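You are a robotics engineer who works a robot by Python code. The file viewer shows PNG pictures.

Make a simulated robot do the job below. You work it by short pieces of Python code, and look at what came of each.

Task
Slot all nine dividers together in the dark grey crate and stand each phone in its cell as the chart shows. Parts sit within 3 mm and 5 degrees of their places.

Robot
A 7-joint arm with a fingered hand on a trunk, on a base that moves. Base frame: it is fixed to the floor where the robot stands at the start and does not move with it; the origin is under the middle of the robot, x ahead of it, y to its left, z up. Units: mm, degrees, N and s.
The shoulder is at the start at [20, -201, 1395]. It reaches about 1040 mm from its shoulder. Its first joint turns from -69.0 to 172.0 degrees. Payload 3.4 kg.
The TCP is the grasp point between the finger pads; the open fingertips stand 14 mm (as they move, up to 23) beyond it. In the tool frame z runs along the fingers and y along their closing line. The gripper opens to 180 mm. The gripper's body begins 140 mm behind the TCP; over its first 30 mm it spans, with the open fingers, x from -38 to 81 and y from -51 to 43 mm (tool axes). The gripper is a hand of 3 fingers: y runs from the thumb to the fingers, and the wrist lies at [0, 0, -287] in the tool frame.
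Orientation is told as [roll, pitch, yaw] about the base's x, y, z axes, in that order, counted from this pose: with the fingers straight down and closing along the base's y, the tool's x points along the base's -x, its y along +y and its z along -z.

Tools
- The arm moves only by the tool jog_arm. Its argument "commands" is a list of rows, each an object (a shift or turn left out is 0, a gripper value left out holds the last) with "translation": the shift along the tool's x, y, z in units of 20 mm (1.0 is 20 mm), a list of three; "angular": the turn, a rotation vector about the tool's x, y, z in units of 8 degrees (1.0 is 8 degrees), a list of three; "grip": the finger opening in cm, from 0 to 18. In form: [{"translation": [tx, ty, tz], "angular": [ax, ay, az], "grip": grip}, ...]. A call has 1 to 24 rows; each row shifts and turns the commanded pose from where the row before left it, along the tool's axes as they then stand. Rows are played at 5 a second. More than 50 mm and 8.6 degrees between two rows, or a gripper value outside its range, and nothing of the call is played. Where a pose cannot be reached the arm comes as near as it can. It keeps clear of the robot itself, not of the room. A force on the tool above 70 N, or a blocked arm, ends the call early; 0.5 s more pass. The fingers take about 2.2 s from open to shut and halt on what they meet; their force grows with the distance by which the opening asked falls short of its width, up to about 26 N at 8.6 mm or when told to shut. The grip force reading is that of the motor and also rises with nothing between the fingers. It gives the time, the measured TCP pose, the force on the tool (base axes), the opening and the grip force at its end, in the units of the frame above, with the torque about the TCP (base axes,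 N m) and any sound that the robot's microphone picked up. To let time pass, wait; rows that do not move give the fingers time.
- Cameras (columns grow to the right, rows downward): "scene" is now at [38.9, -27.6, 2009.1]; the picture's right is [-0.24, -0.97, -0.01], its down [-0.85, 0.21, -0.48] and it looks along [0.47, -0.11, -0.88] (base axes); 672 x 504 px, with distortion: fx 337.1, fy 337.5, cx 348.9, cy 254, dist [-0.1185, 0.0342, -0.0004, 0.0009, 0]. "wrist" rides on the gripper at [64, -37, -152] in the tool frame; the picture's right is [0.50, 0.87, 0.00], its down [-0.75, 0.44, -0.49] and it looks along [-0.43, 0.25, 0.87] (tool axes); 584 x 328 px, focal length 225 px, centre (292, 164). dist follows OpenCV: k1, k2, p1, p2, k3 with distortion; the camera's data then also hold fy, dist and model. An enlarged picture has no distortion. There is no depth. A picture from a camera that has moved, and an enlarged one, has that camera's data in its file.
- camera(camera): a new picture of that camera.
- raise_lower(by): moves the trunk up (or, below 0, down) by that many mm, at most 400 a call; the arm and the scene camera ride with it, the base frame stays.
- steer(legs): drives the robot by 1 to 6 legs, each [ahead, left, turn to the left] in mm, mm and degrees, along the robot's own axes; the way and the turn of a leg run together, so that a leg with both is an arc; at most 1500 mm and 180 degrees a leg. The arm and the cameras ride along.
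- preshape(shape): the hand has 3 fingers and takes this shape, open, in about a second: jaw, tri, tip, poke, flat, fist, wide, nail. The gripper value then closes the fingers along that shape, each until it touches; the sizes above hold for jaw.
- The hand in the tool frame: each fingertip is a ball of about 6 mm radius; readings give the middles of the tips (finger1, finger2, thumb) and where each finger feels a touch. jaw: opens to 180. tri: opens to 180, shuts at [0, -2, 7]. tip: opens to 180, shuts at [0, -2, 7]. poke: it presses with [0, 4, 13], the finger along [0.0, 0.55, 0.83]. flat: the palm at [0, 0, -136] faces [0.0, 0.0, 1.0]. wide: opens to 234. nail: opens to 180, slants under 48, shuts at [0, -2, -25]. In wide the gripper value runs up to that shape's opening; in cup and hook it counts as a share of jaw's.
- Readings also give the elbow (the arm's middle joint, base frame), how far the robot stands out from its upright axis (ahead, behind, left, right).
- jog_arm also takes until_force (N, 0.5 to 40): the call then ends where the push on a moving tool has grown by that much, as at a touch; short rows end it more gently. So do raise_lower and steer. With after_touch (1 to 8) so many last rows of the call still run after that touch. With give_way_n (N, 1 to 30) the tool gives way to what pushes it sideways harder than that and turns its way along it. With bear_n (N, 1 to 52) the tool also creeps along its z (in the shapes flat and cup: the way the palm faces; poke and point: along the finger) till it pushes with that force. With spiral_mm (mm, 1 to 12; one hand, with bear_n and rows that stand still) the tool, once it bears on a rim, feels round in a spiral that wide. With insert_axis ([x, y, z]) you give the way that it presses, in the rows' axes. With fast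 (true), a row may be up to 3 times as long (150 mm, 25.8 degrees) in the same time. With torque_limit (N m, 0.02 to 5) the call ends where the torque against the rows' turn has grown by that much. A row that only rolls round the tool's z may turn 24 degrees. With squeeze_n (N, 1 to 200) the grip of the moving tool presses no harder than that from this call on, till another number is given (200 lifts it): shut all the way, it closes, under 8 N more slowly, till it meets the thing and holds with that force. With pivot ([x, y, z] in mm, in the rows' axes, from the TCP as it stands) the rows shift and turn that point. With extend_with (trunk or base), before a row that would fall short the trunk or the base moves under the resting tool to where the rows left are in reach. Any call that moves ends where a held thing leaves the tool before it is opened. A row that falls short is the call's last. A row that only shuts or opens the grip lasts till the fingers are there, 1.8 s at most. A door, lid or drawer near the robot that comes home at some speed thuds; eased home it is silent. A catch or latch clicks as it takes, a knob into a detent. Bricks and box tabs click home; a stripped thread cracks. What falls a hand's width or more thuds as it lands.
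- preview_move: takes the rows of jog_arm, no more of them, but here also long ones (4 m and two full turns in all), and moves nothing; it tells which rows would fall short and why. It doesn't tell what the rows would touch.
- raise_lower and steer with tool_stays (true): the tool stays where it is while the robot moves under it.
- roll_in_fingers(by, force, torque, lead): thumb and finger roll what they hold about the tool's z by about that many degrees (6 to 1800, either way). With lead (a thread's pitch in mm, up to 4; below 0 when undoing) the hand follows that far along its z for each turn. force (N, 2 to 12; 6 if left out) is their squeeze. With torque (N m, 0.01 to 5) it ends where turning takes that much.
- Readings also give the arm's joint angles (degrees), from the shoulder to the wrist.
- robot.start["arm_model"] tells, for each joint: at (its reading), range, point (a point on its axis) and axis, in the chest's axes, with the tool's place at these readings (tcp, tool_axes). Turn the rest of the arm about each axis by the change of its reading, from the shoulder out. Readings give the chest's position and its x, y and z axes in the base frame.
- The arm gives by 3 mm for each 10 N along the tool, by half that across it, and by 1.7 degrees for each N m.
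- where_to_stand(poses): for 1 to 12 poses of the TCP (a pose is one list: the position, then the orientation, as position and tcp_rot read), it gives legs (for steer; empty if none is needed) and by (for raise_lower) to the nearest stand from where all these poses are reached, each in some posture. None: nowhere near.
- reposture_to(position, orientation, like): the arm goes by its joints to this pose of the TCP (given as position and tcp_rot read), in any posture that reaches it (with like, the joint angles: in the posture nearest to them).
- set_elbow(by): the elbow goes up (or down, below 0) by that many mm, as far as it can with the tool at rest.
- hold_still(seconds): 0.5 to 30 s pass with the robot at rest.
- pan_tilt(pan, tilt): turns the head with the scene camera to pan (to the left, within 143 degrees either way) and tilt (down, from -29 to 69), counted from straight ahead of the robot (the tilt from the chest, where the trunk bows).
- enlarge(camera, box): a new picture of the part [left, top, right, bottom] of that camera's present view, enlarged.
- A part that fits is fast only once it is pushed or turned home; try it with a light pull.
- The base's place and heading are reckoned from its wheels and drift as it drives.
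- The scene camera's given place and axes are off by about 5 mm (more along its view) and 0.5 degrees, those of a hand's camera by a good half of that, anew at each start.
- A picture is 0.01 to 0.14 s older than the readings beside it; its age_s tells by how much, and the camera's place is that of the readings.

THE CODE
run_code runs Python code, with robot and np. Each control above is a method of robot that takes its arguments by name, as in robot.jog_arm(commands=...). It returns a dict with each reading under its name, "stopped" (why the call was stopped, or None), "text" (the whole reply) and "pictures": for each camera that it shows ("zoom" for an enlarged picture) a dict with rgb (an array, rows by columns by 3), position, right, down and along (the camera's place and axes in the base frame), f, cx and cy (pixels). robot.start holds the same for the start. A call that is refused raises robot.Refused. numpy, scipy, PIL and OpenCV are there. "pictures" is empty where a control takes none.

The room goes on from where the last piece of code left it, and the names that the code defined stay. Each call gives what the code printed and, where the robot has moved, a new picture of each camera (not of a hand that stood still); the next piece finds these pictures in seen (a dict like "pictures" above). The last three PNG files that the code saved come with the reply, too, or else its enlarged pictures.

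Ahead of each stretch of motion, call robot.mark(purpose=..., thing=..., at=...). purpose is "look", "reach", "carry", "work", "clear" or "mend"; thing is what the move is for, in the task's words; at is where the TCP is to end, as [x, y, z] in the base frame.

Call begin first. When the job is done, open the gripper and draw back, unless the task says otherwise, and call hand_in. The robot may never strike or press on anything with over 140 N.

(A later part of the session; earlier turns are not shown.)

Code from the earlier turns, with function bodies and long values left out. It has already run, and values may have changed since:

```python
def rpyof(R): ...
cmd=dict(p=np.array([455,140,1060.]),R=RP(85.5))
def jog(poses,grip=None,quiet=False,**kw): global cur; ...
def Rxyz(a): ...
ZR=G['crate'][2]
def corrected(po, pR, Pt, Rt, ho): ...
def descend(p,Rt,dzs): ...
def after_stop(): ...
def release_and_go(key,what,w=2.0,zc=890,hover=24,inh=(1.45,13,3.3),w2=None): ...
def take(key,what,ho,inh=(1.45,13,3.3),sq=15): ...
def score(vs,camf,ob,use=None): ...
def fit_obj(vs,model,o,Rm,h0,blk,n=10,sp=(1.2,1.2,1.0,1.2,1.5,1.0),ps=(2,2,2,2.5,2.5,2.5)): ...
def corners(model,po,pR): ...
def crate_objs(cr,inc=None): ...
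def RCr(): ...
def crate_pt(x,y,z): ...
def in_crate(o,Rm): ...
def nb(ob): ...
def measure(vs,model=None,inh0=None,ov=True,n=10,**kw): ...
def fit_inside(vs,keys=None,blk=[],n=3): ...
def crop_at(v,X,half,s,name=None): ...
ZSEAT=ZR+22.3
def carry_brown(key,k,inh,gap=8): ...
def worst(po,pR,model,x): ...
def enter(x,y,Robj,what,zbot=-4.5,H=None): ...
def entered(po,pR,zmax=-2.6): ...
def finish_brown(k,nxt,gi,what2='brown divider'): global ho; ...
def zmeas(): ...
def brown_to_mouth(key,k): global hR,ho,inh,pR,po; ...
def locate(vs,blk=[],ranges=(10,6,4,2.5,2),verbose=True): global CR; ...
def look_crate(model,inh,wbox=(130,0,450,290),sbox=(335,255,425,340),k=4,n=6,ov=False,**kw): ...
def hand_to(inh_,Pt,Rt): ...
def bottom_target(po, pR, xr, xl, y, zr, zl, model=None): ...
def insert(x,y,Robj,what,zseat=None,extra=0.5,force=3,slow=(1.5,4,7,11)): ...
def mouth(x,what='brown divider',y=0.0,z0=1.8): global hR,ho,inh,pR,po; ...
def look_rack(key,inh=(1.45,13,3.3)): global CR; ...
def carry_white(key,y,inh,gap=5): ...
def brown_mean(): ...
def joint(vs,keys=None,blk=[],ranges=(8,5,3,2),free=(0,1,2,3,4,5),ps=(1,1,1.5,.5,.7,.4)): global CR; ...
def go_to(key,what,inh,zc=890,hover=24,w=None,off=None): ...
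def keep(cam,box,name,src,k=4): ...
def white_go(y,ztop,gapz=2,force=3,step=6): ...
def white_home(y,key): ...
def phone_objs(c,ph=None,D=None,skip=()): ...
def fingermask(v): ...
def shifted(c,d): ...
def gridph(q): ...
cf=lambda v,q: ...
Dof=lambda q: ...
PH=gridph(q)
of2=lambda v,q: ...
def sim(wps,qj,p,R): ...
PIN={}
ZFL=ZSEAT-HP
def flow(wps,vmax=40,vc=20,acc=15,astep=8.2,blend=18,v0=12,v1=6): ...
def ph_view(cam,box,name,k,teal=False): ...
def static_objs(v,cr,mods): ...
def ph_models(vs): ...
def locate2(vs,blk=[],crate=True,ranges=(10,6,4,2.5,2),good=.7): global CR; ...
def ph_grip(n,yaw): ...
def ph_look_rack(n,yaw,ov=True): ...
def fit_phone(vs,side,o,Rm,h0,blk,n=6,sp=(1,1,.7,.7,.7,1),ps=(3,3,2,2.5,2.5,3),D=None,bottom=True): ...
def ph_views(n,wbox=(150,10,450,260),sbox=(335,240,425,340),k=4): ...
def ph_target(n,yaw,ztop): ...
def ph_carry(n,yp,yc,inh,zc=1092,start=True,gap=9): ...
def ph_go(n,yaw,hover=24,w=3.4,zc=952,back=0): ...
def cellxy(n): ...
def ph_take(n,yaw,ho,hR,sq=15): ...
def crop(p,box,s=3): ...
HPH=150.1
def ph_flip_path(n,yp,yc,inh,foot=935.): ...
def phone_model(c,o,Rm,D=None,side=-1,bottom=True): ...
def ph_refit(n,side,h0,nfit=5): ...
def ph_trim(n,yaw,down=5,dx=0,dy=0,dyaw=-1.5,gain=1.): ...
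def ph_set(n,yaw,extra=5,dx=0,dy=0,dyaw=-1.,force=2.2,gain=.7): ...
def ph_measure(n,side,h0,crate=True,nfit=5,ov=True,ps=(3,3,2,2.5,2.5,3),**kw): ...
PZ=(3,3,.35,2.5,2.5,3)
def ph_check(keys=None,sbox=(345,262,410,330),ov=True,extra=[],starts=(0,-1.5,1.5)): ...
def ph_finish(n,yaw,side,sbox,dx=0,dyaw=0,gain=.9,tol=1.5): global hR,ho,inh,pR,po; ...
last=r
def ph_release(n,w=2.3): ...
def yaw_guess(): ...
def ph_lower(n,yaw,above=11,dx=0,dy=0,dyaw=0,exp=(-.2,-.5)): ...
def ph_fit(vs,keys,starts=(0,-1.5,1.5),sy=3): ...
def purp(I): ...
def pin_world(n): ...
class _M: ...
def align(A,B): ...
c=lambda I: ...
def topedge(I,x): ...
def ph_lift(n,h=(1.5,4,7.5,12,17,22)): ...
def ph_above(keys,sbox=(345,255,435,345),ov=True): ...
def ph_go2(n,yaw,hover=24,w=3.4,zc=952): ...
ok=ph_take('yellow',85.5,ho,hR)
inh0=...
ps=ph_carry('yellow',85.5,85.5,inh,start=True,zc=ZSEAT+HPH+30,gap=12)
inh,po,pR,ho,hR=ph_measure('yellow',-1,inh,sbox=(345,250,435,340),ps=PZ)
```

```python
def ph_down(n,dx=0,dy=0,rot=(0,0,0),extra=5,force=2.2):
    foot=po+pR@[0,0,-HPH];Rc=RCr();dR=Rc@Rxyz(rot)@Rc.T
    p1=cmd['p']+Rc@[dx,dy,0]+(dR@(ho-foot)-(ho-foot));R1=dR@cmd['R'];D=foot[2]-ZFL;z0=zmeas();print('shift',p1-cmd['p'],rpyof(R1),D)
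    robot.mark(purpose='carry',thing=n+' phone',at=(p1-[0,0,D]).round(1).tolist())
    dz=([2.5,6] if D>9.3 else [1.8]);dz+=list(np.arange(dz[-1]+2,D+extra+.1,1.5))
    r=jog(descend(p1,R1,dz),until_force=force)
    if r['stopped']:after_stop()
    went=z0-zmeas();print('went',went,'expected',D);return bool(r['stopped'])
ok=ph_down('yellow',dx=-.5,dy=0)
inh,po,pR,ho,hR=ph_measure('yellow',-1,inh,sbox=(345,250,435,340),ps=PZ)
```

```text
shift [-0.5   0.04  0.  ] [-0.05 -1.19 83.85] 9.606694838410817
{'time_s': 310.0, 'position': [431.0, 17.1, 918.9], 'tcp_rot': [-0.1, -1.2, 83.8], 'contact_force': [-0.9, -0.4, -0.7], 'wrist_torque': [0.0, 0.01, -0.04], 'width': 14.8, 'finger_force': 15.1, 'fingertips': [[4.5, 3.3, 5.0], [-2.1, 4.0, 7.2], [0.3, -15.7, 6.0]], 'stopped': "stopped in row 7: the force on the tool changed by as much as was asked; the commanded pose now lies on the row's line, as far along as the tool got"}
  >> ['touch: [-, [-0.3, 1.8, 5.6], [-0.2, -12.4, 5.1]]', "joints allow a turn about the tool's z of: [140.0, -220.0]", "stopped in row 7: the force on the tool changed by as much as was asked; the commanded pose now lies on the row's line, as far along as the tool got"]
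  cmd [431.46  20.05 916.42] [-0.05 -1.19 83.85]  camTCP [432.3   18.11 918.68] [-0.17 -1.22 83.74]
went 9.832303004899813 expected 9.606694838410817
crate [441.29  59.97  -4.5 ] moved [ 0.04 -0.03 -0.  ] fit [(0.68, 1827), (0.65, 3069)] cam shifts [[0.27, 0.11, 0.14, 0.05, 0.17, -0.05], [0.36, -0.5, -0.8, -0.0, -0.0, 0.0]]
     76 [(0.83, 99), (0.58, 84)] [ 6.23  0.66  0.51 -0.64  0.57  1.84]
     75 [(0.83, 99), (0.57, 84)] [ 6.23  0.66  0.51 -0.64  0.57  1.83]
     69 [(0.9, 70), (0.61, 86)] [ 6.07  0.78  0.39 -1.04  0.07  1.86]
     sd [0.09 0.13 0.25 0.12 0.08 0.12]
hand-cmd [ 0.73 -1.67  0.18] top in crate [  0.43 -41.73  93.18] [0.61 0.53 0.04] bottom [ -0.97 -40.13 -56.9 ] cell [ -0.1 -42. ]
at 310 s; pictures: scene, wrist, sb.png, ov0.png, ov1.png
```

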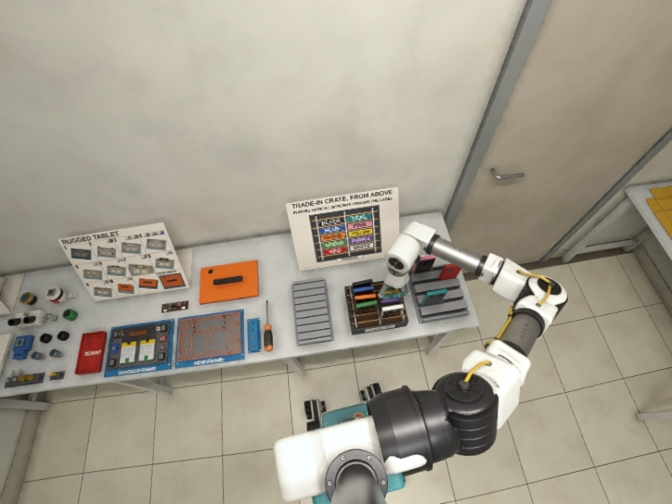

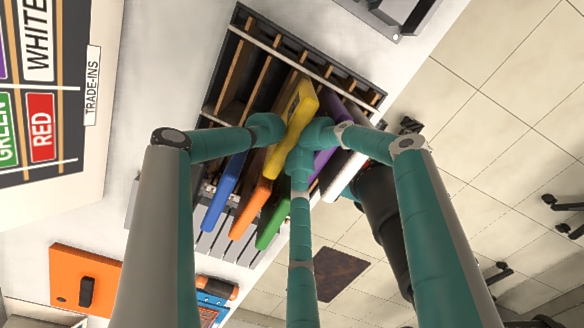

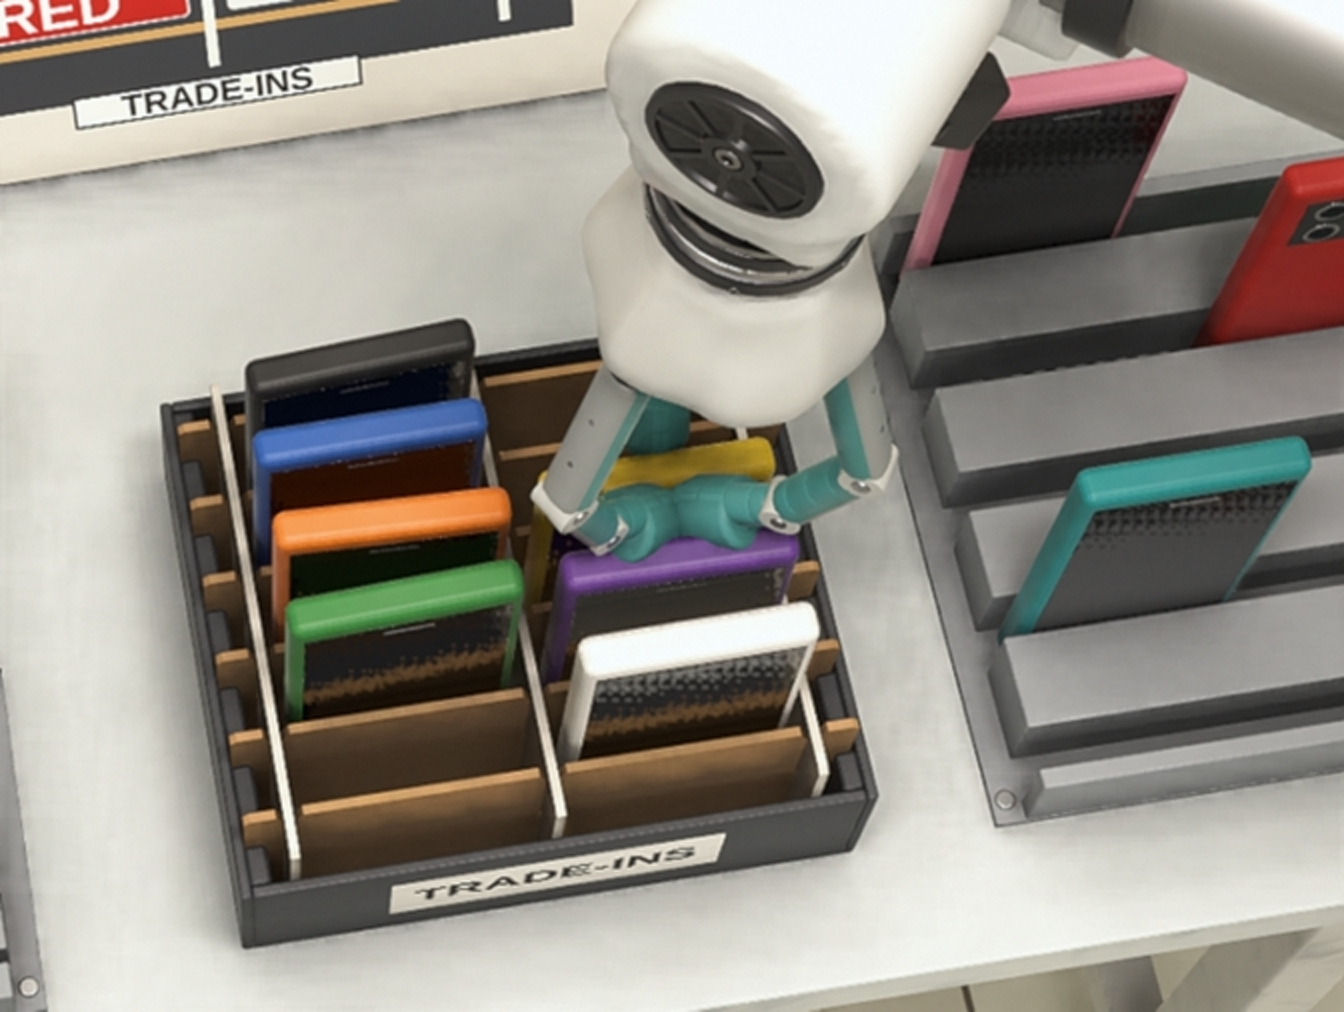

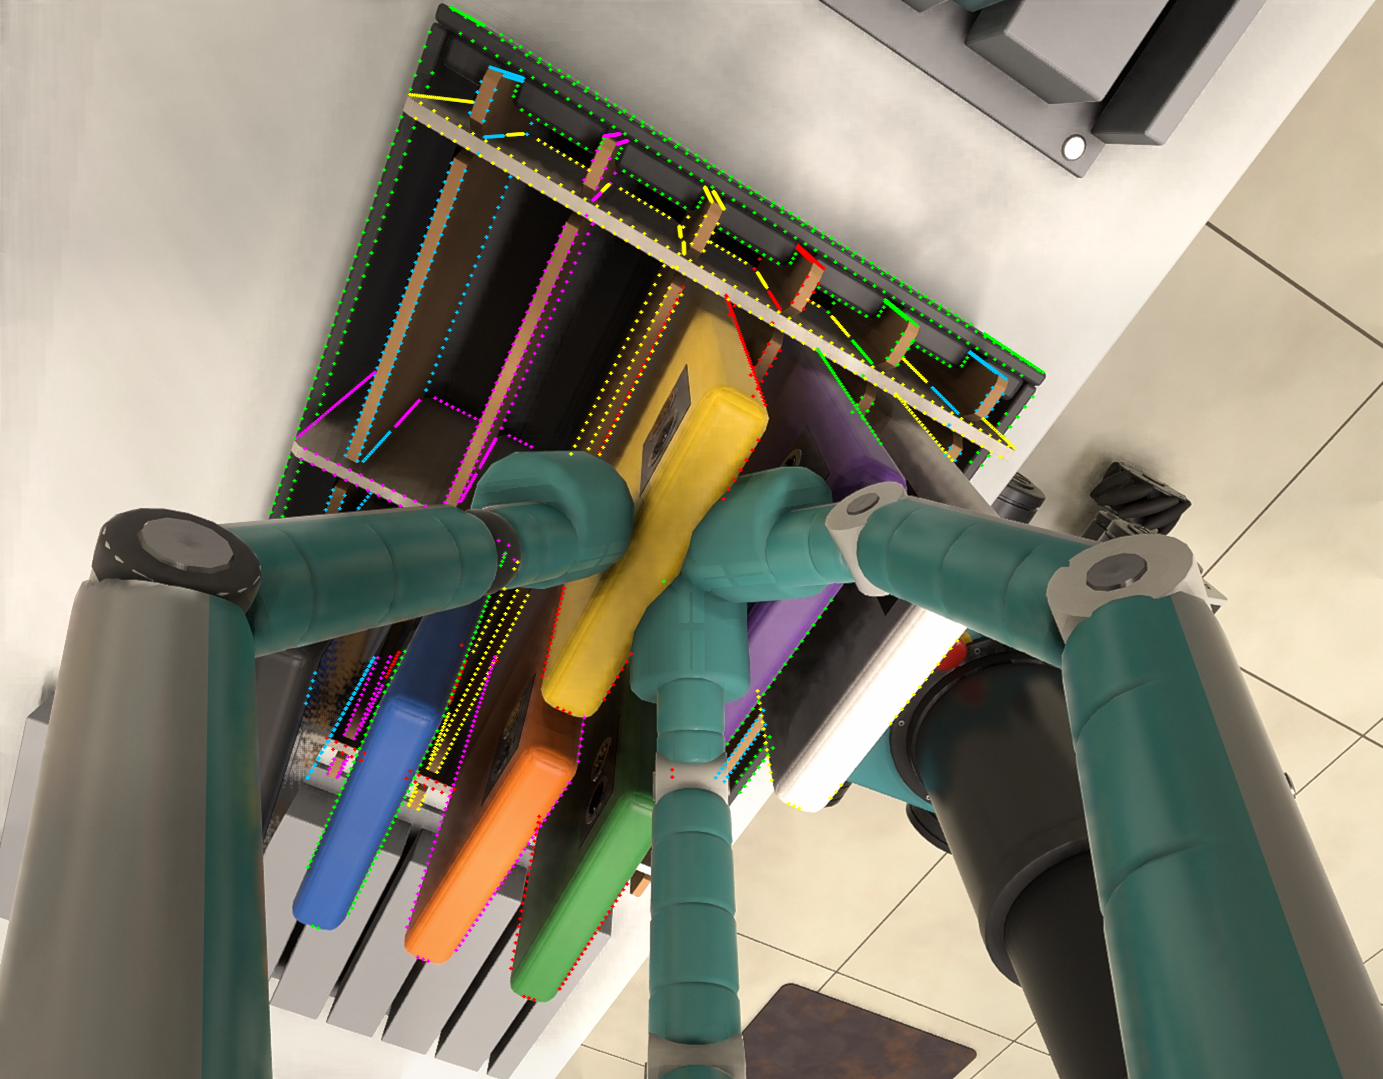

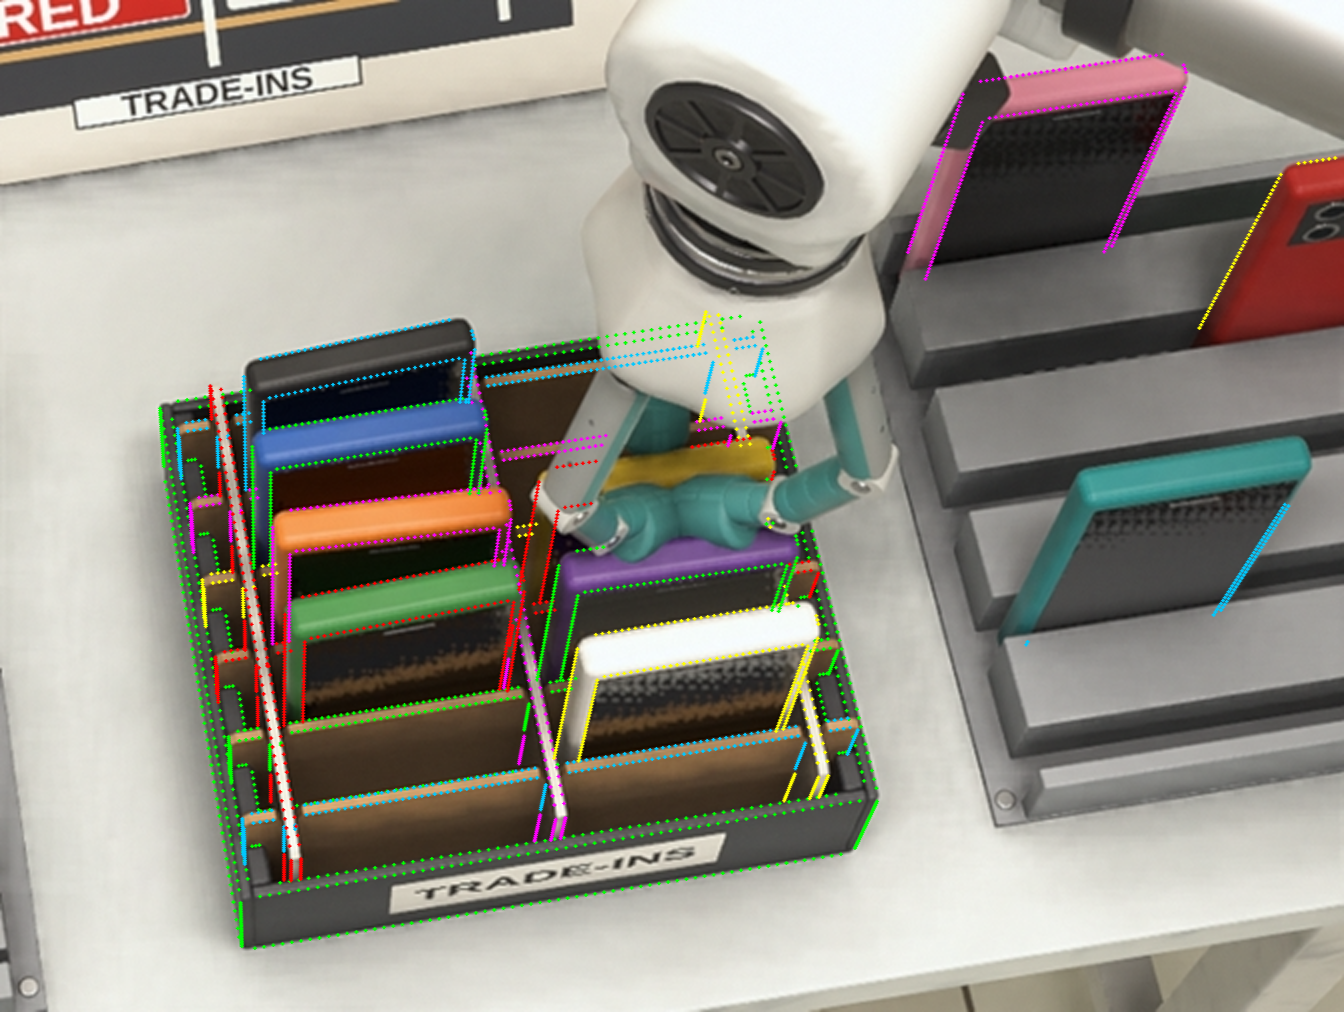

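```python
r=ph_release('yellow')
PIN['yellow']=np.array([0.,-41.8,93.3,0,0,0])
if r['width']>19.5 and r['finger_force']<1:
    r=ph_lift('yellow')
    y=ph_above(['yellow'],sbox=(345,250,435,340))
```

```text
{'time_s': 311.5, 'position': [431.9, 16.8, 919.1], 'tcp_rot': [-0.1, -1.2, 83.8], 'contact_force': [1.3, 0.3, 0.1], 'wrist_torque': [-0.01, -0.03, 0.05], 'width': 17.1, 'finger_force': 0.2, 'fingertips': [[8.5, 5.4, 6.4], [-5.3, 6.2, 7.4], [0.1, -17.8, 7.0]], 'stopped': None}
  >> ['mean force: [0.01, 0.04, -0.13]', 'touch: [[9.0, 2.3, 4.6], [-4.4, 0.6, 7.1], [0.2, -11.7, 7.0]]', "joints allow a turn about the tool's z of: [140.0, -220.0]"]
  cmd [431.46  20.05 918.79] [-0.05 -1.19 83.85]  camTCP [432.38  17.5  920.42] [-0.1  -1.21 83.77]
at 312 s; pictures: scene, wrist
```

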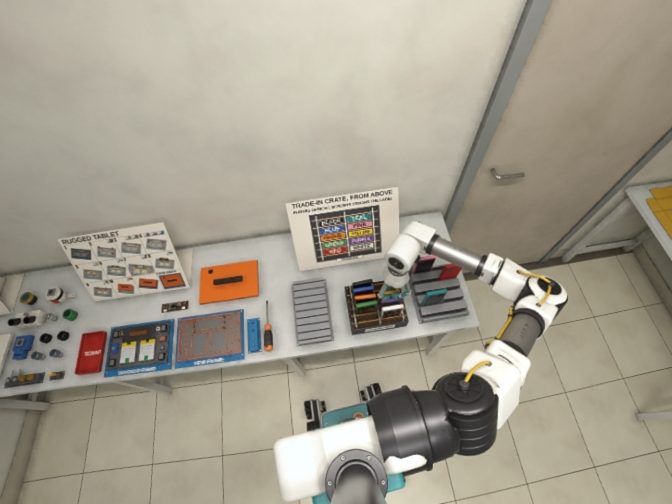

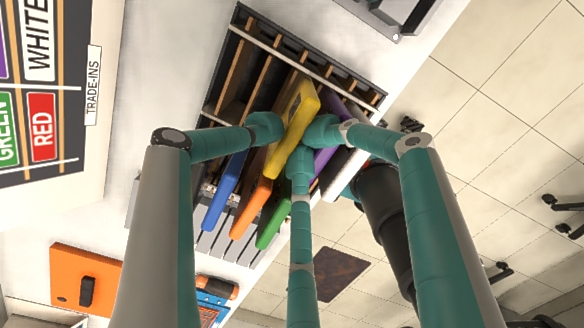

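```python
r=jog([(cmd['p'],cmd['R'])]*3,grip=2.3)
h,po,pR,ho,hR=(lambda sv:(ph_measure('yellow',-1,inh,sbox=(345,250,435,340),nfit=3,ps=(3,3,.8,2.5,2.5,3)),PIN.__setitem__('yellow',sv))[0])(PIN.pop('yellow'))
```

```text
{'time_s': 312.8, 'position': [431.8, 16.8, 918.8], 'tcp_rot': [-0.1, -1.2, 83.8], 'contact_force': [-0.4, -0.6, -0.6], 'wrist_torque': [0.0, 0.0, -0.01], 'width': 18.8, 'finger_force': 0.1, 'fingertips': [[9.7, 7.3, 4.1], [-5.8, 7.0, 6.6], [-0.2, -15.2, 5.9]], 'stopped': None}
  >> ['mean force: [0.25, -0.07, -0.16]', 'touch: [[8.5, 2.1, 4.7], [-6.3, 1.8, 7.1], [-0.7, -12.7, 5.7]]', "joints allow a turn about the tool's z of: [140.0, -220.0]"]
  cmd [431.46  20.05 918.79] [-0.05 -1.19 83.85]  camTCP [432.21  17.49 920.13] [-0.08 -1.21 83.78]
crate [441.26  59.95  -4.5 ] moved [-0.04 -0.02  0.01] fit [(0.68, 1822), (0.65, 3057)] cam shifts [[0.1, 0.67, -0.84, 0.07, 0.07, -0.08], [0.42, -0.51, -0.87, -0.0, 0.0, 0.01]]
     83 [(0.91, 92), (0.62, 84)] [ 4.74  0.6   0.41 -0.82 -0.03  0.94]
     82 [(0.91, 92), (0.61, 84)] [ 4.74  0.6   0.41 -0.83 -0.03  0.94]
     82 [(0.9, 93), (0.61, 84)] [ 4.74  0.6   0.41 -0.82 -0.03  0.94]
     sd [0.08 0.11 0.24 0.11 0.07 0.11]
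hand-cmd [ 0.77 -1.65  0.62] top in crate [ -0.99 -41.69  93.52] [ 0.45 -0.06 -0.87] bottom [ -0.83 -40.51 -56.58] cell [ -0.1 -42. ]
at 313 s; pictures: scene, wrist, sb.png, ov0.png, ov1.png
```

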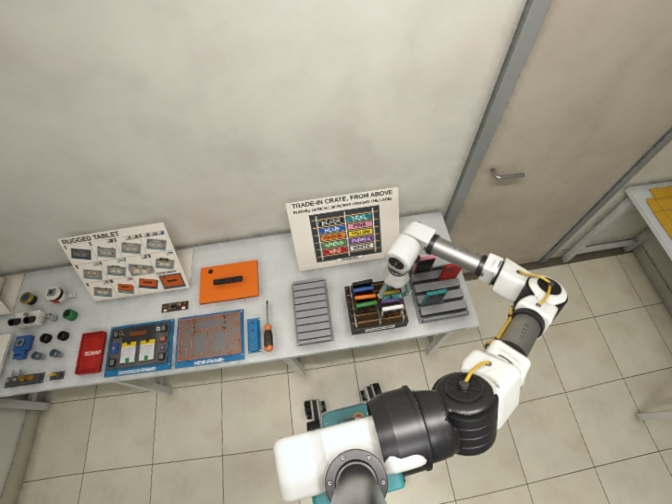

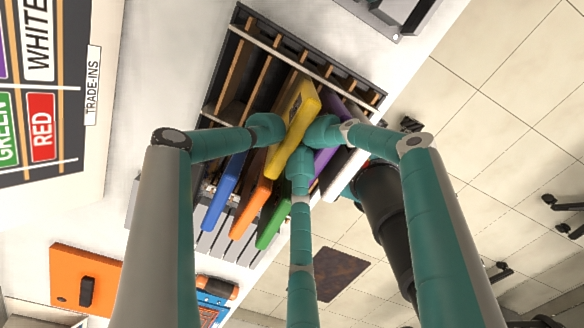

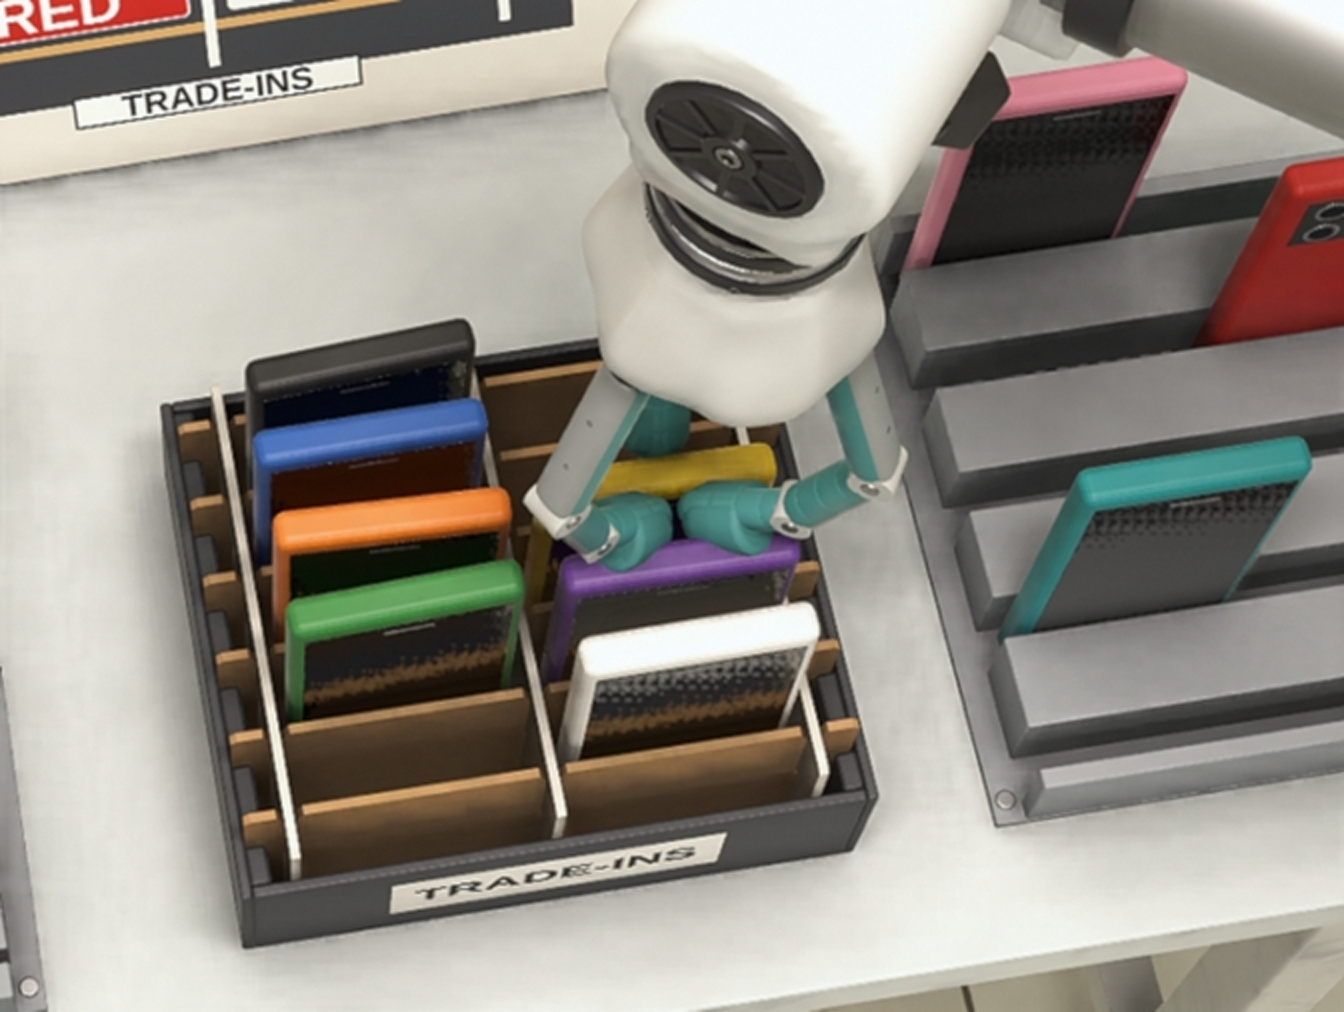

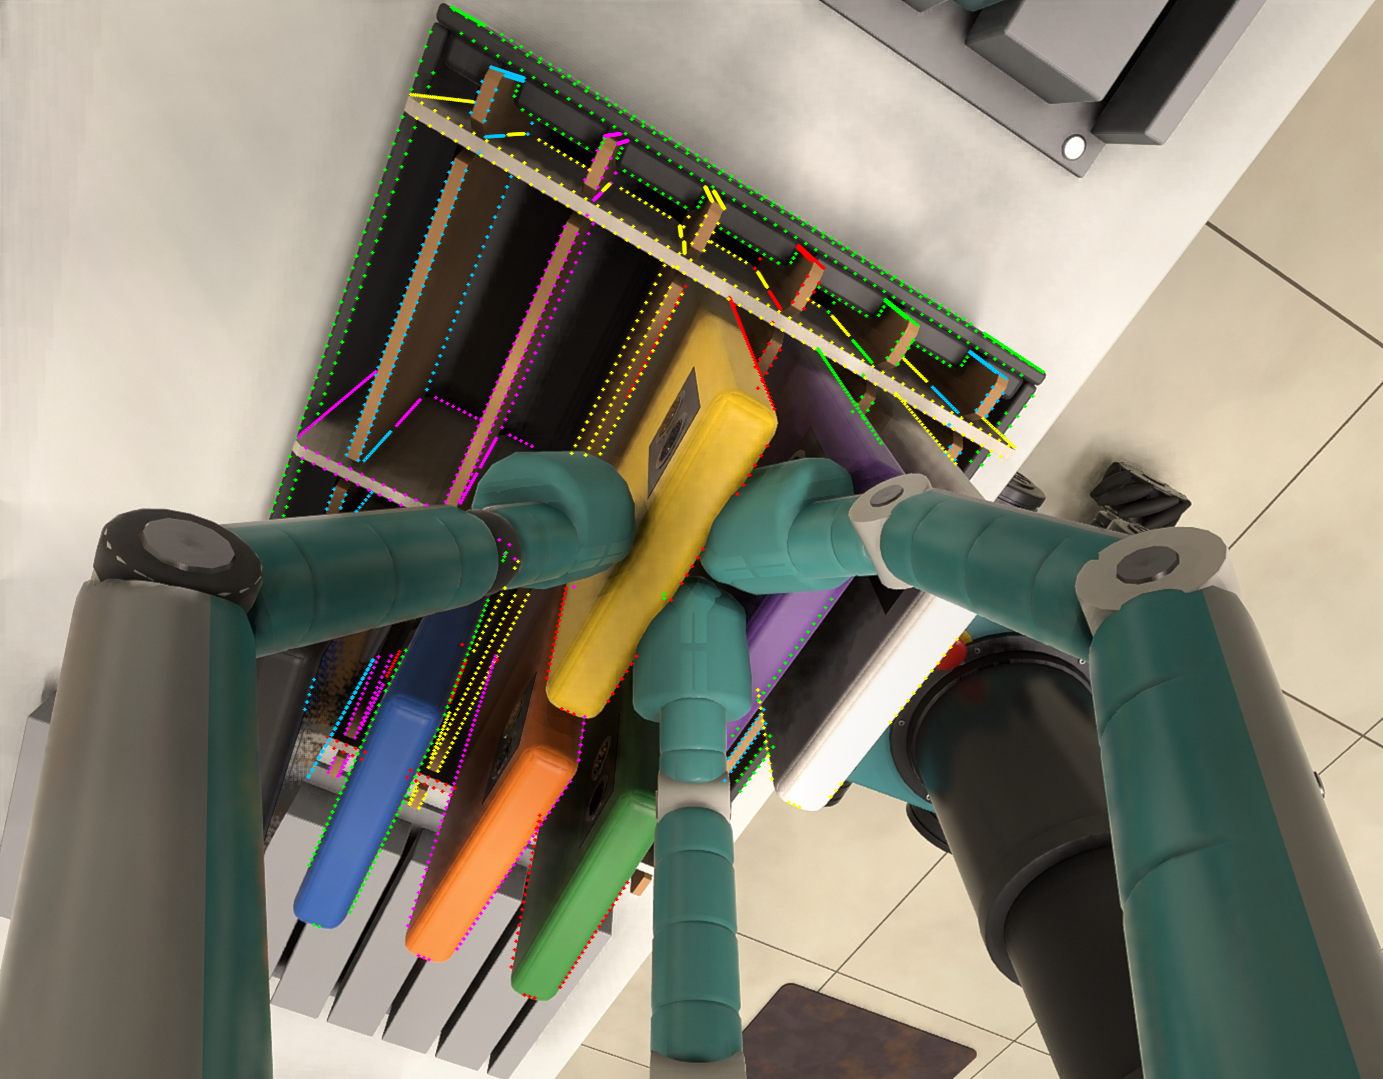

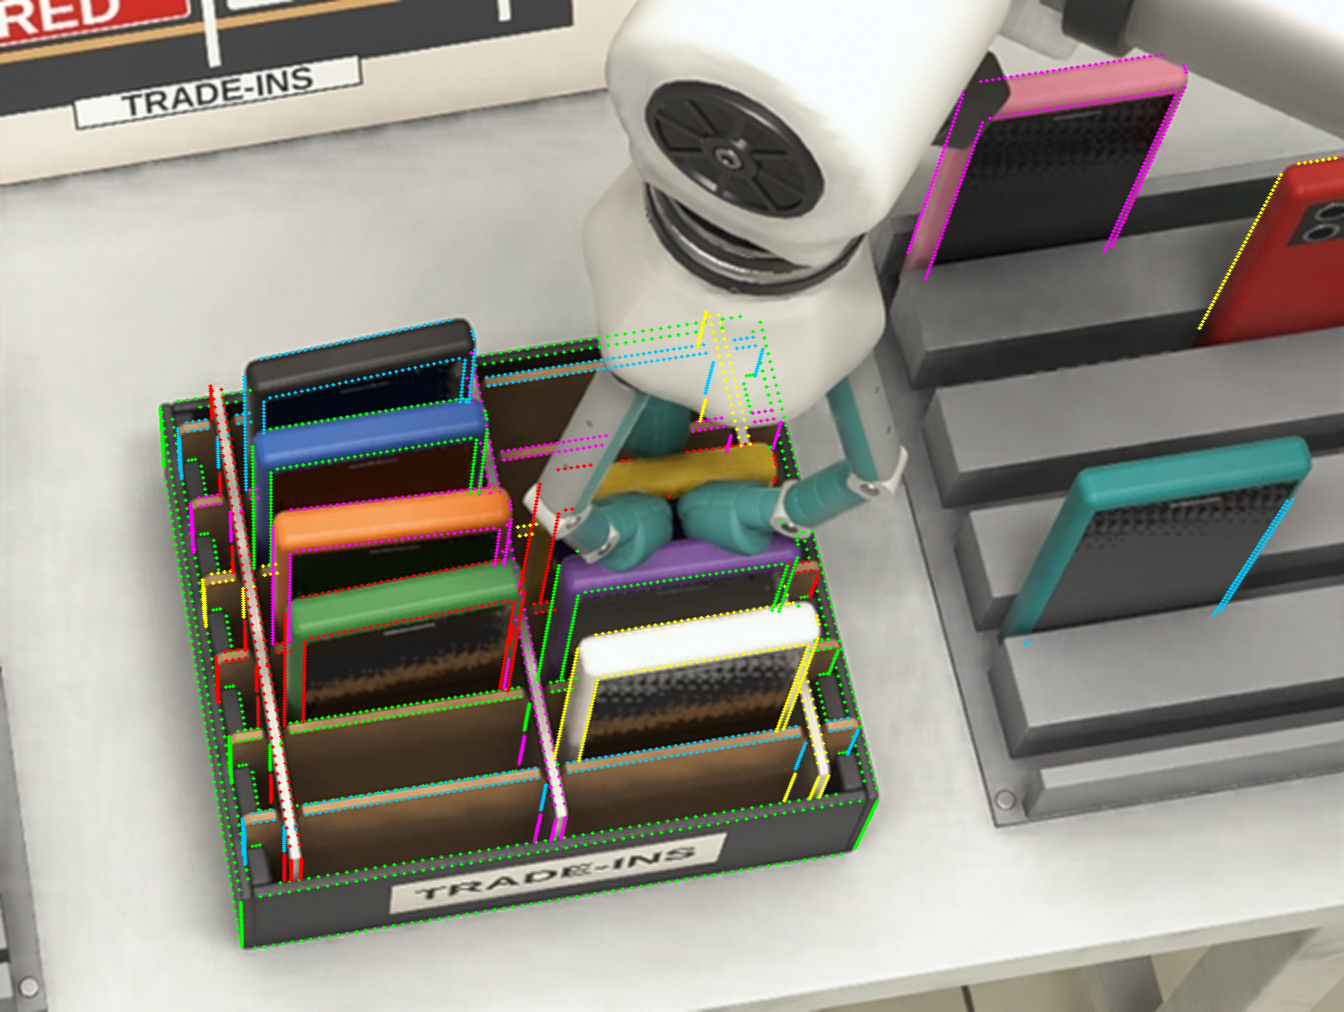

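```python
r=ph_release('yellow',w=2.7)
print('touch' in r['text'], r['width'])
```

```text
{'time_s': 313.8, 'position': [431.8, 16.9, 919.0], 'tcp_rot': [-0.1, -1.2, 83.8], 'contact_force': [0.1, 0.2, -0.2], 'wrist_torque': [-0.02, -0.03, -0.03], 'width': 27.8, 'finger_force': 0.1, 'fingertips': [[18.8, 10.0, 7.5], [-17.4, 9.6, 6.7], [-0.5, -19.5, 6.5]], 'stopped': None}
  >> ['mean force: [0.14, -0.15, 0.1]', "joints allow a turn about the tool's z of: [140.0, -220.0]"]
  cmd [431.46  20.05 918.79] [-0.05 -1.19 83.85]  camTCP [432.25  17.61 920.33] [-0.09 -1.22 83.78]
False 27.8
at 314 s; pictures: scene, wrist
```

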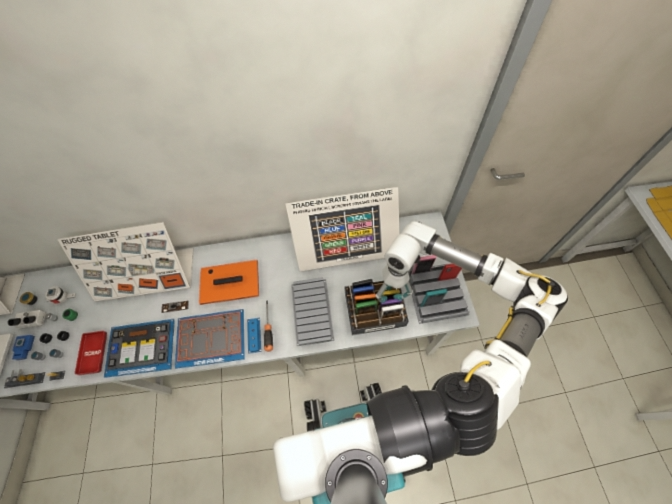

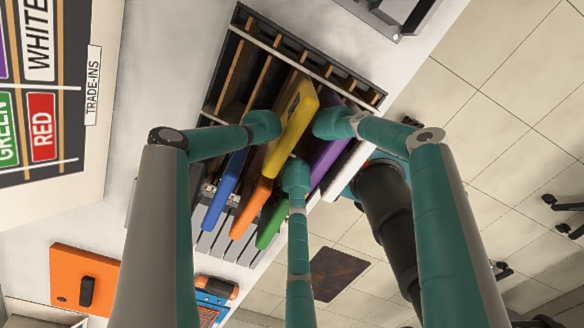

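```python
r=ph_lift('yellow')
y=ph_above(['yellow','purple'],sbox=(345,250,435,340))
```

```text
{'time_s': 315.6, 'position': [431.9, 16.3, 941.8], 'tcp_rot': [-0.1, -1.2, 83.8], 'contact_force': [-0.3, 0.2, -0.1], 'wrist_torque': [0.02, -0.02, -0.02], 'width': 27.2, 'finger_force': 0.0, 'fingertips': [[18.8, 10.0, 7.5], [-17.1, 10.5, 7.3], [-0.5, -19.5, 6.5]], 'stopped': None}
  >> ["joints allow a turn about the tool's z of: [120.0, -220.0]"]
  cmd [431.46  20.05 940.79] [-0.05 -1.19 83.85]  camTCP [431.78  18.51 942.9 ] [-0.12 -1.29 83.74]
crate [441.27  60.02  -4.49] moved [0.02 0.07 0.01] fit [(0.68, 1885), (0.64, 3189)] cam shifts [[0.55, 0.06, -1.3, 0.01, 0.08, -0.03], [0.21, -0.5, -0.86, 0.0, -0.0, 0.01]]
yellow off centre [0.61 0.32] yaw -0.69 [(33, 0.6), (33, 0.6), (33, 0.6)]
purple off centre [-0.97 -0.49] yaw -0.75 [(25, -1.0), (25, -1.0), (23, 0.7)]
yellow off centre [0.72 0.42] yaw -1.08 [(60, 0.7), (60, 0.7), (54, -0.6)]
purple off centre [-0.88 -0.4 ] yaw -1.28 [(61, -0.9), (60, -0.9), (58, -0.9)]
at 316 s; pictures: scene, wrist, sb.png, ov0.png, ov1.png
```

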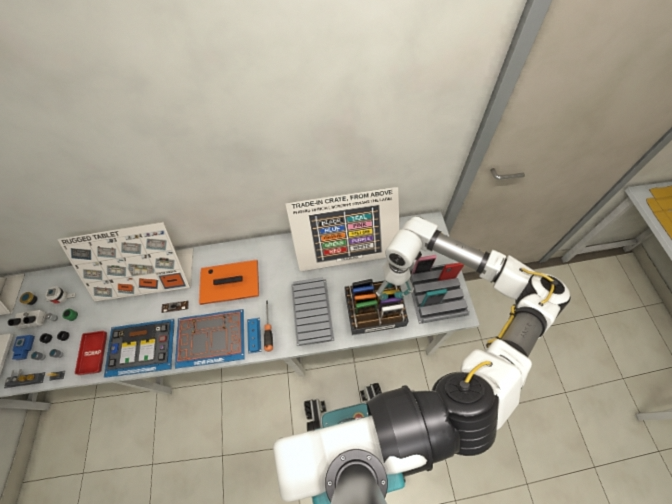

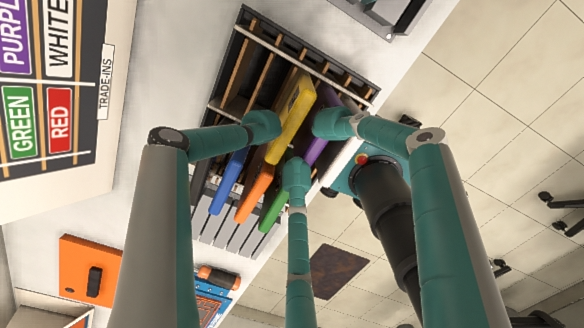

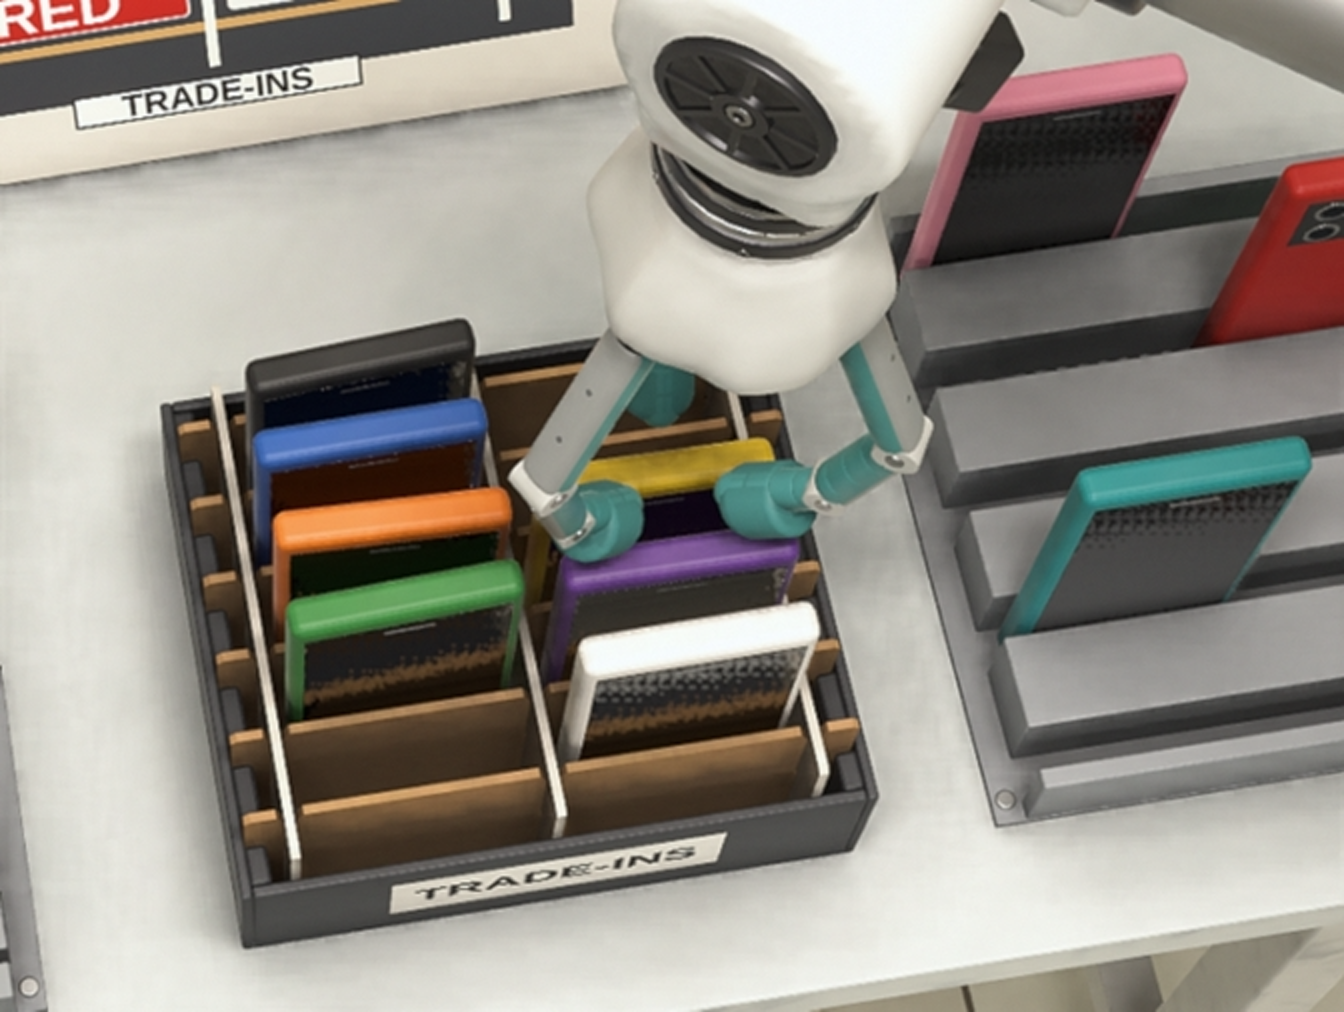

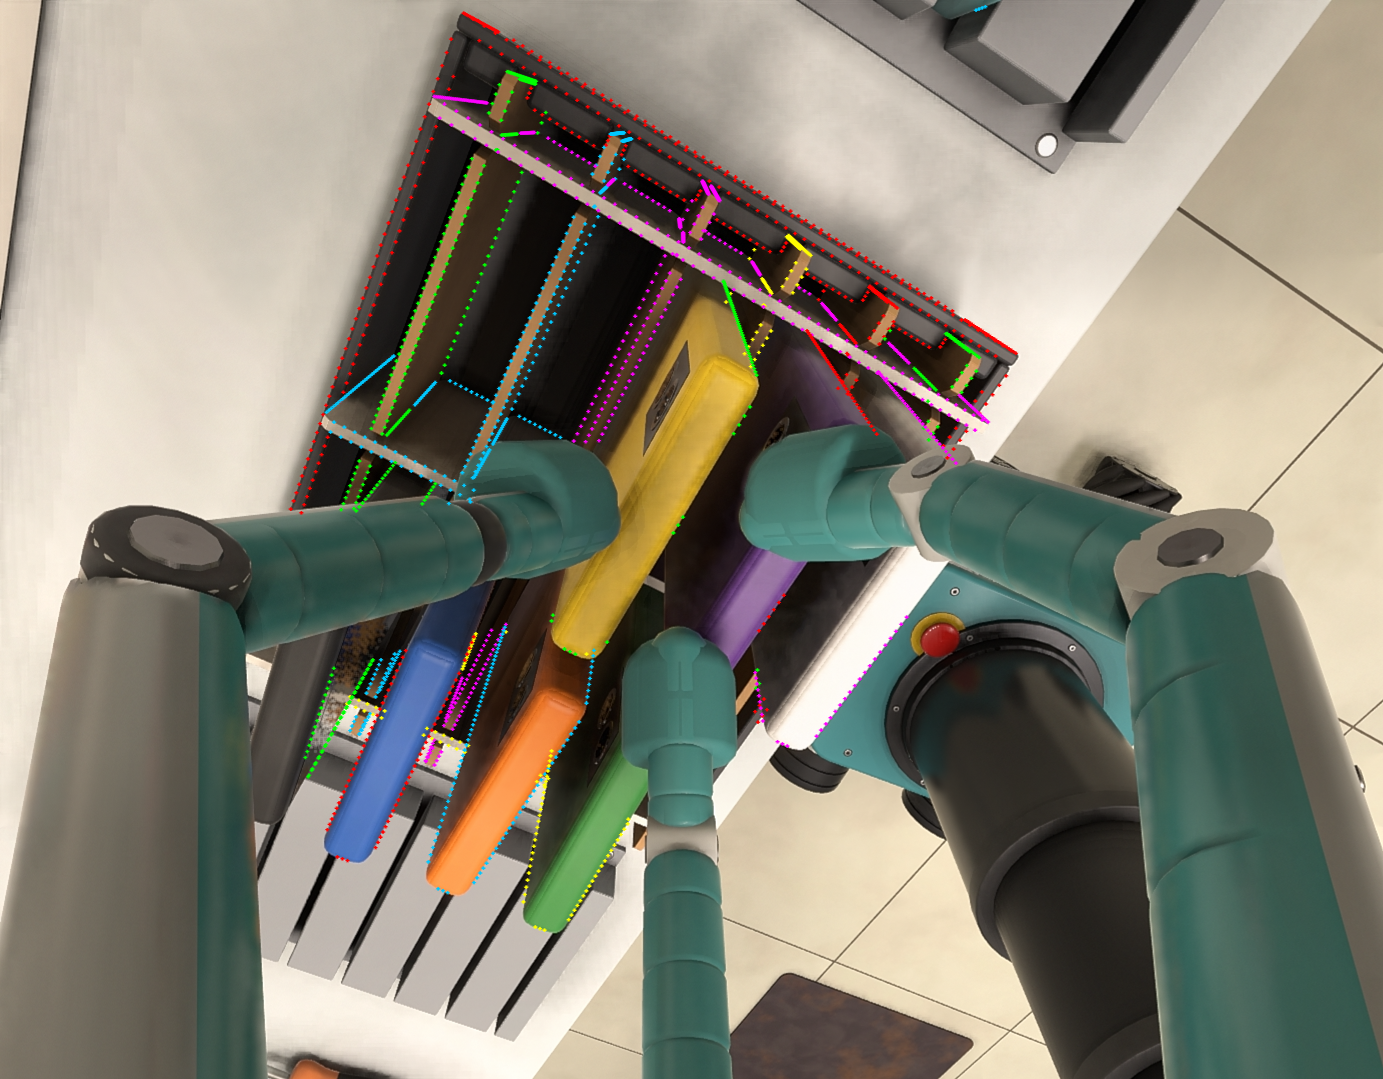

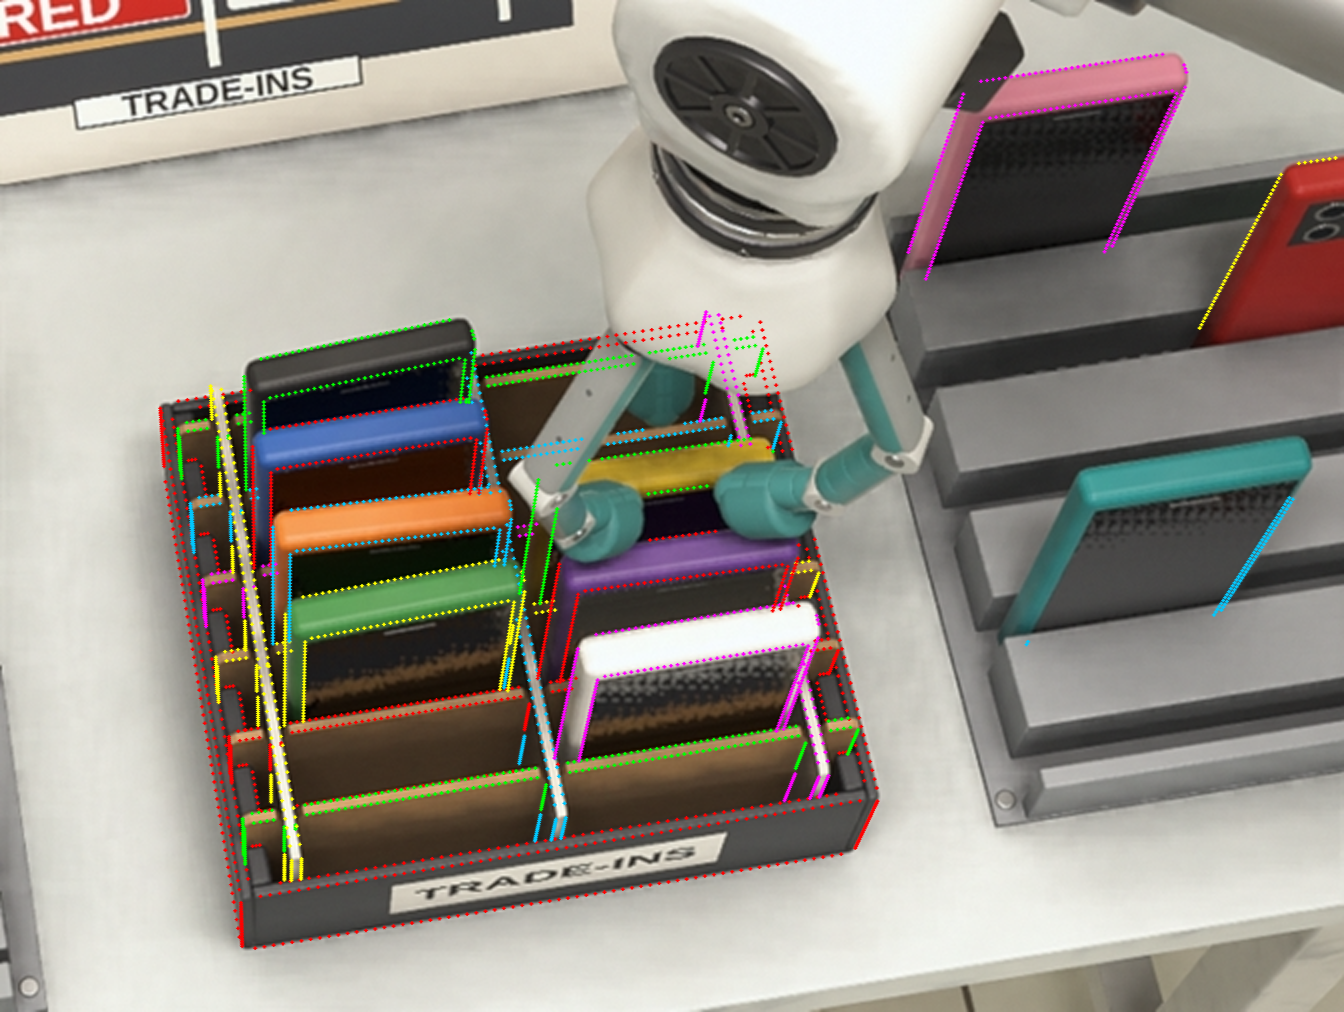

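```python
r=ph_go2('pink',85.5)
ho,hR=ph_look_rack('pink',85.5)
print(last['joint angles'])
```

```text
8 every row is in reach
{'time_s': 317.7, 'position': [531.7, -155.2, 940.5], 'tcp_rot': [0.0, -0.2, 85.3], 'contact_force': [0.0, -0.4, 0.6], 'wrist_torque': [-0.02, 0.0, 0.01], 'width': 33.4, 'finger_force': 0.2, 'fingertips': [[19.8, 11.8, 7.5], [-20.5, 11.7, 8.5], [0.2, -24.0, 7.4]], 'stopped': None}
  >> ["joints allow a turn about the tool's z of: [150.0, -190.0]"]
  cmd [ 530.04 -153.85  940.  ] [ 0.    0.   85.56]  camTCP [ 530.64 -155.15  940.53] [ 0.05 -0.09 85.31]
crate [441.27  60.02  -4.49] moved [0. 0. 0.] fit [(0.81, 1566)] cam shifts [[0.34, 2.87, -0.59, 0.04, 0.03, -0.0]]
hand-cmd [0.86 1.67 0.  ] to go [ -0.86  -1.37 -23.2 ] rot [-0.13 -0.08  0.25]
[54.4, 62.4, -62.3, 79.0, -104.8, 82.5, 18.5]
at 318 s; pictures: scene, wrist, wa.png, ov0.png
```

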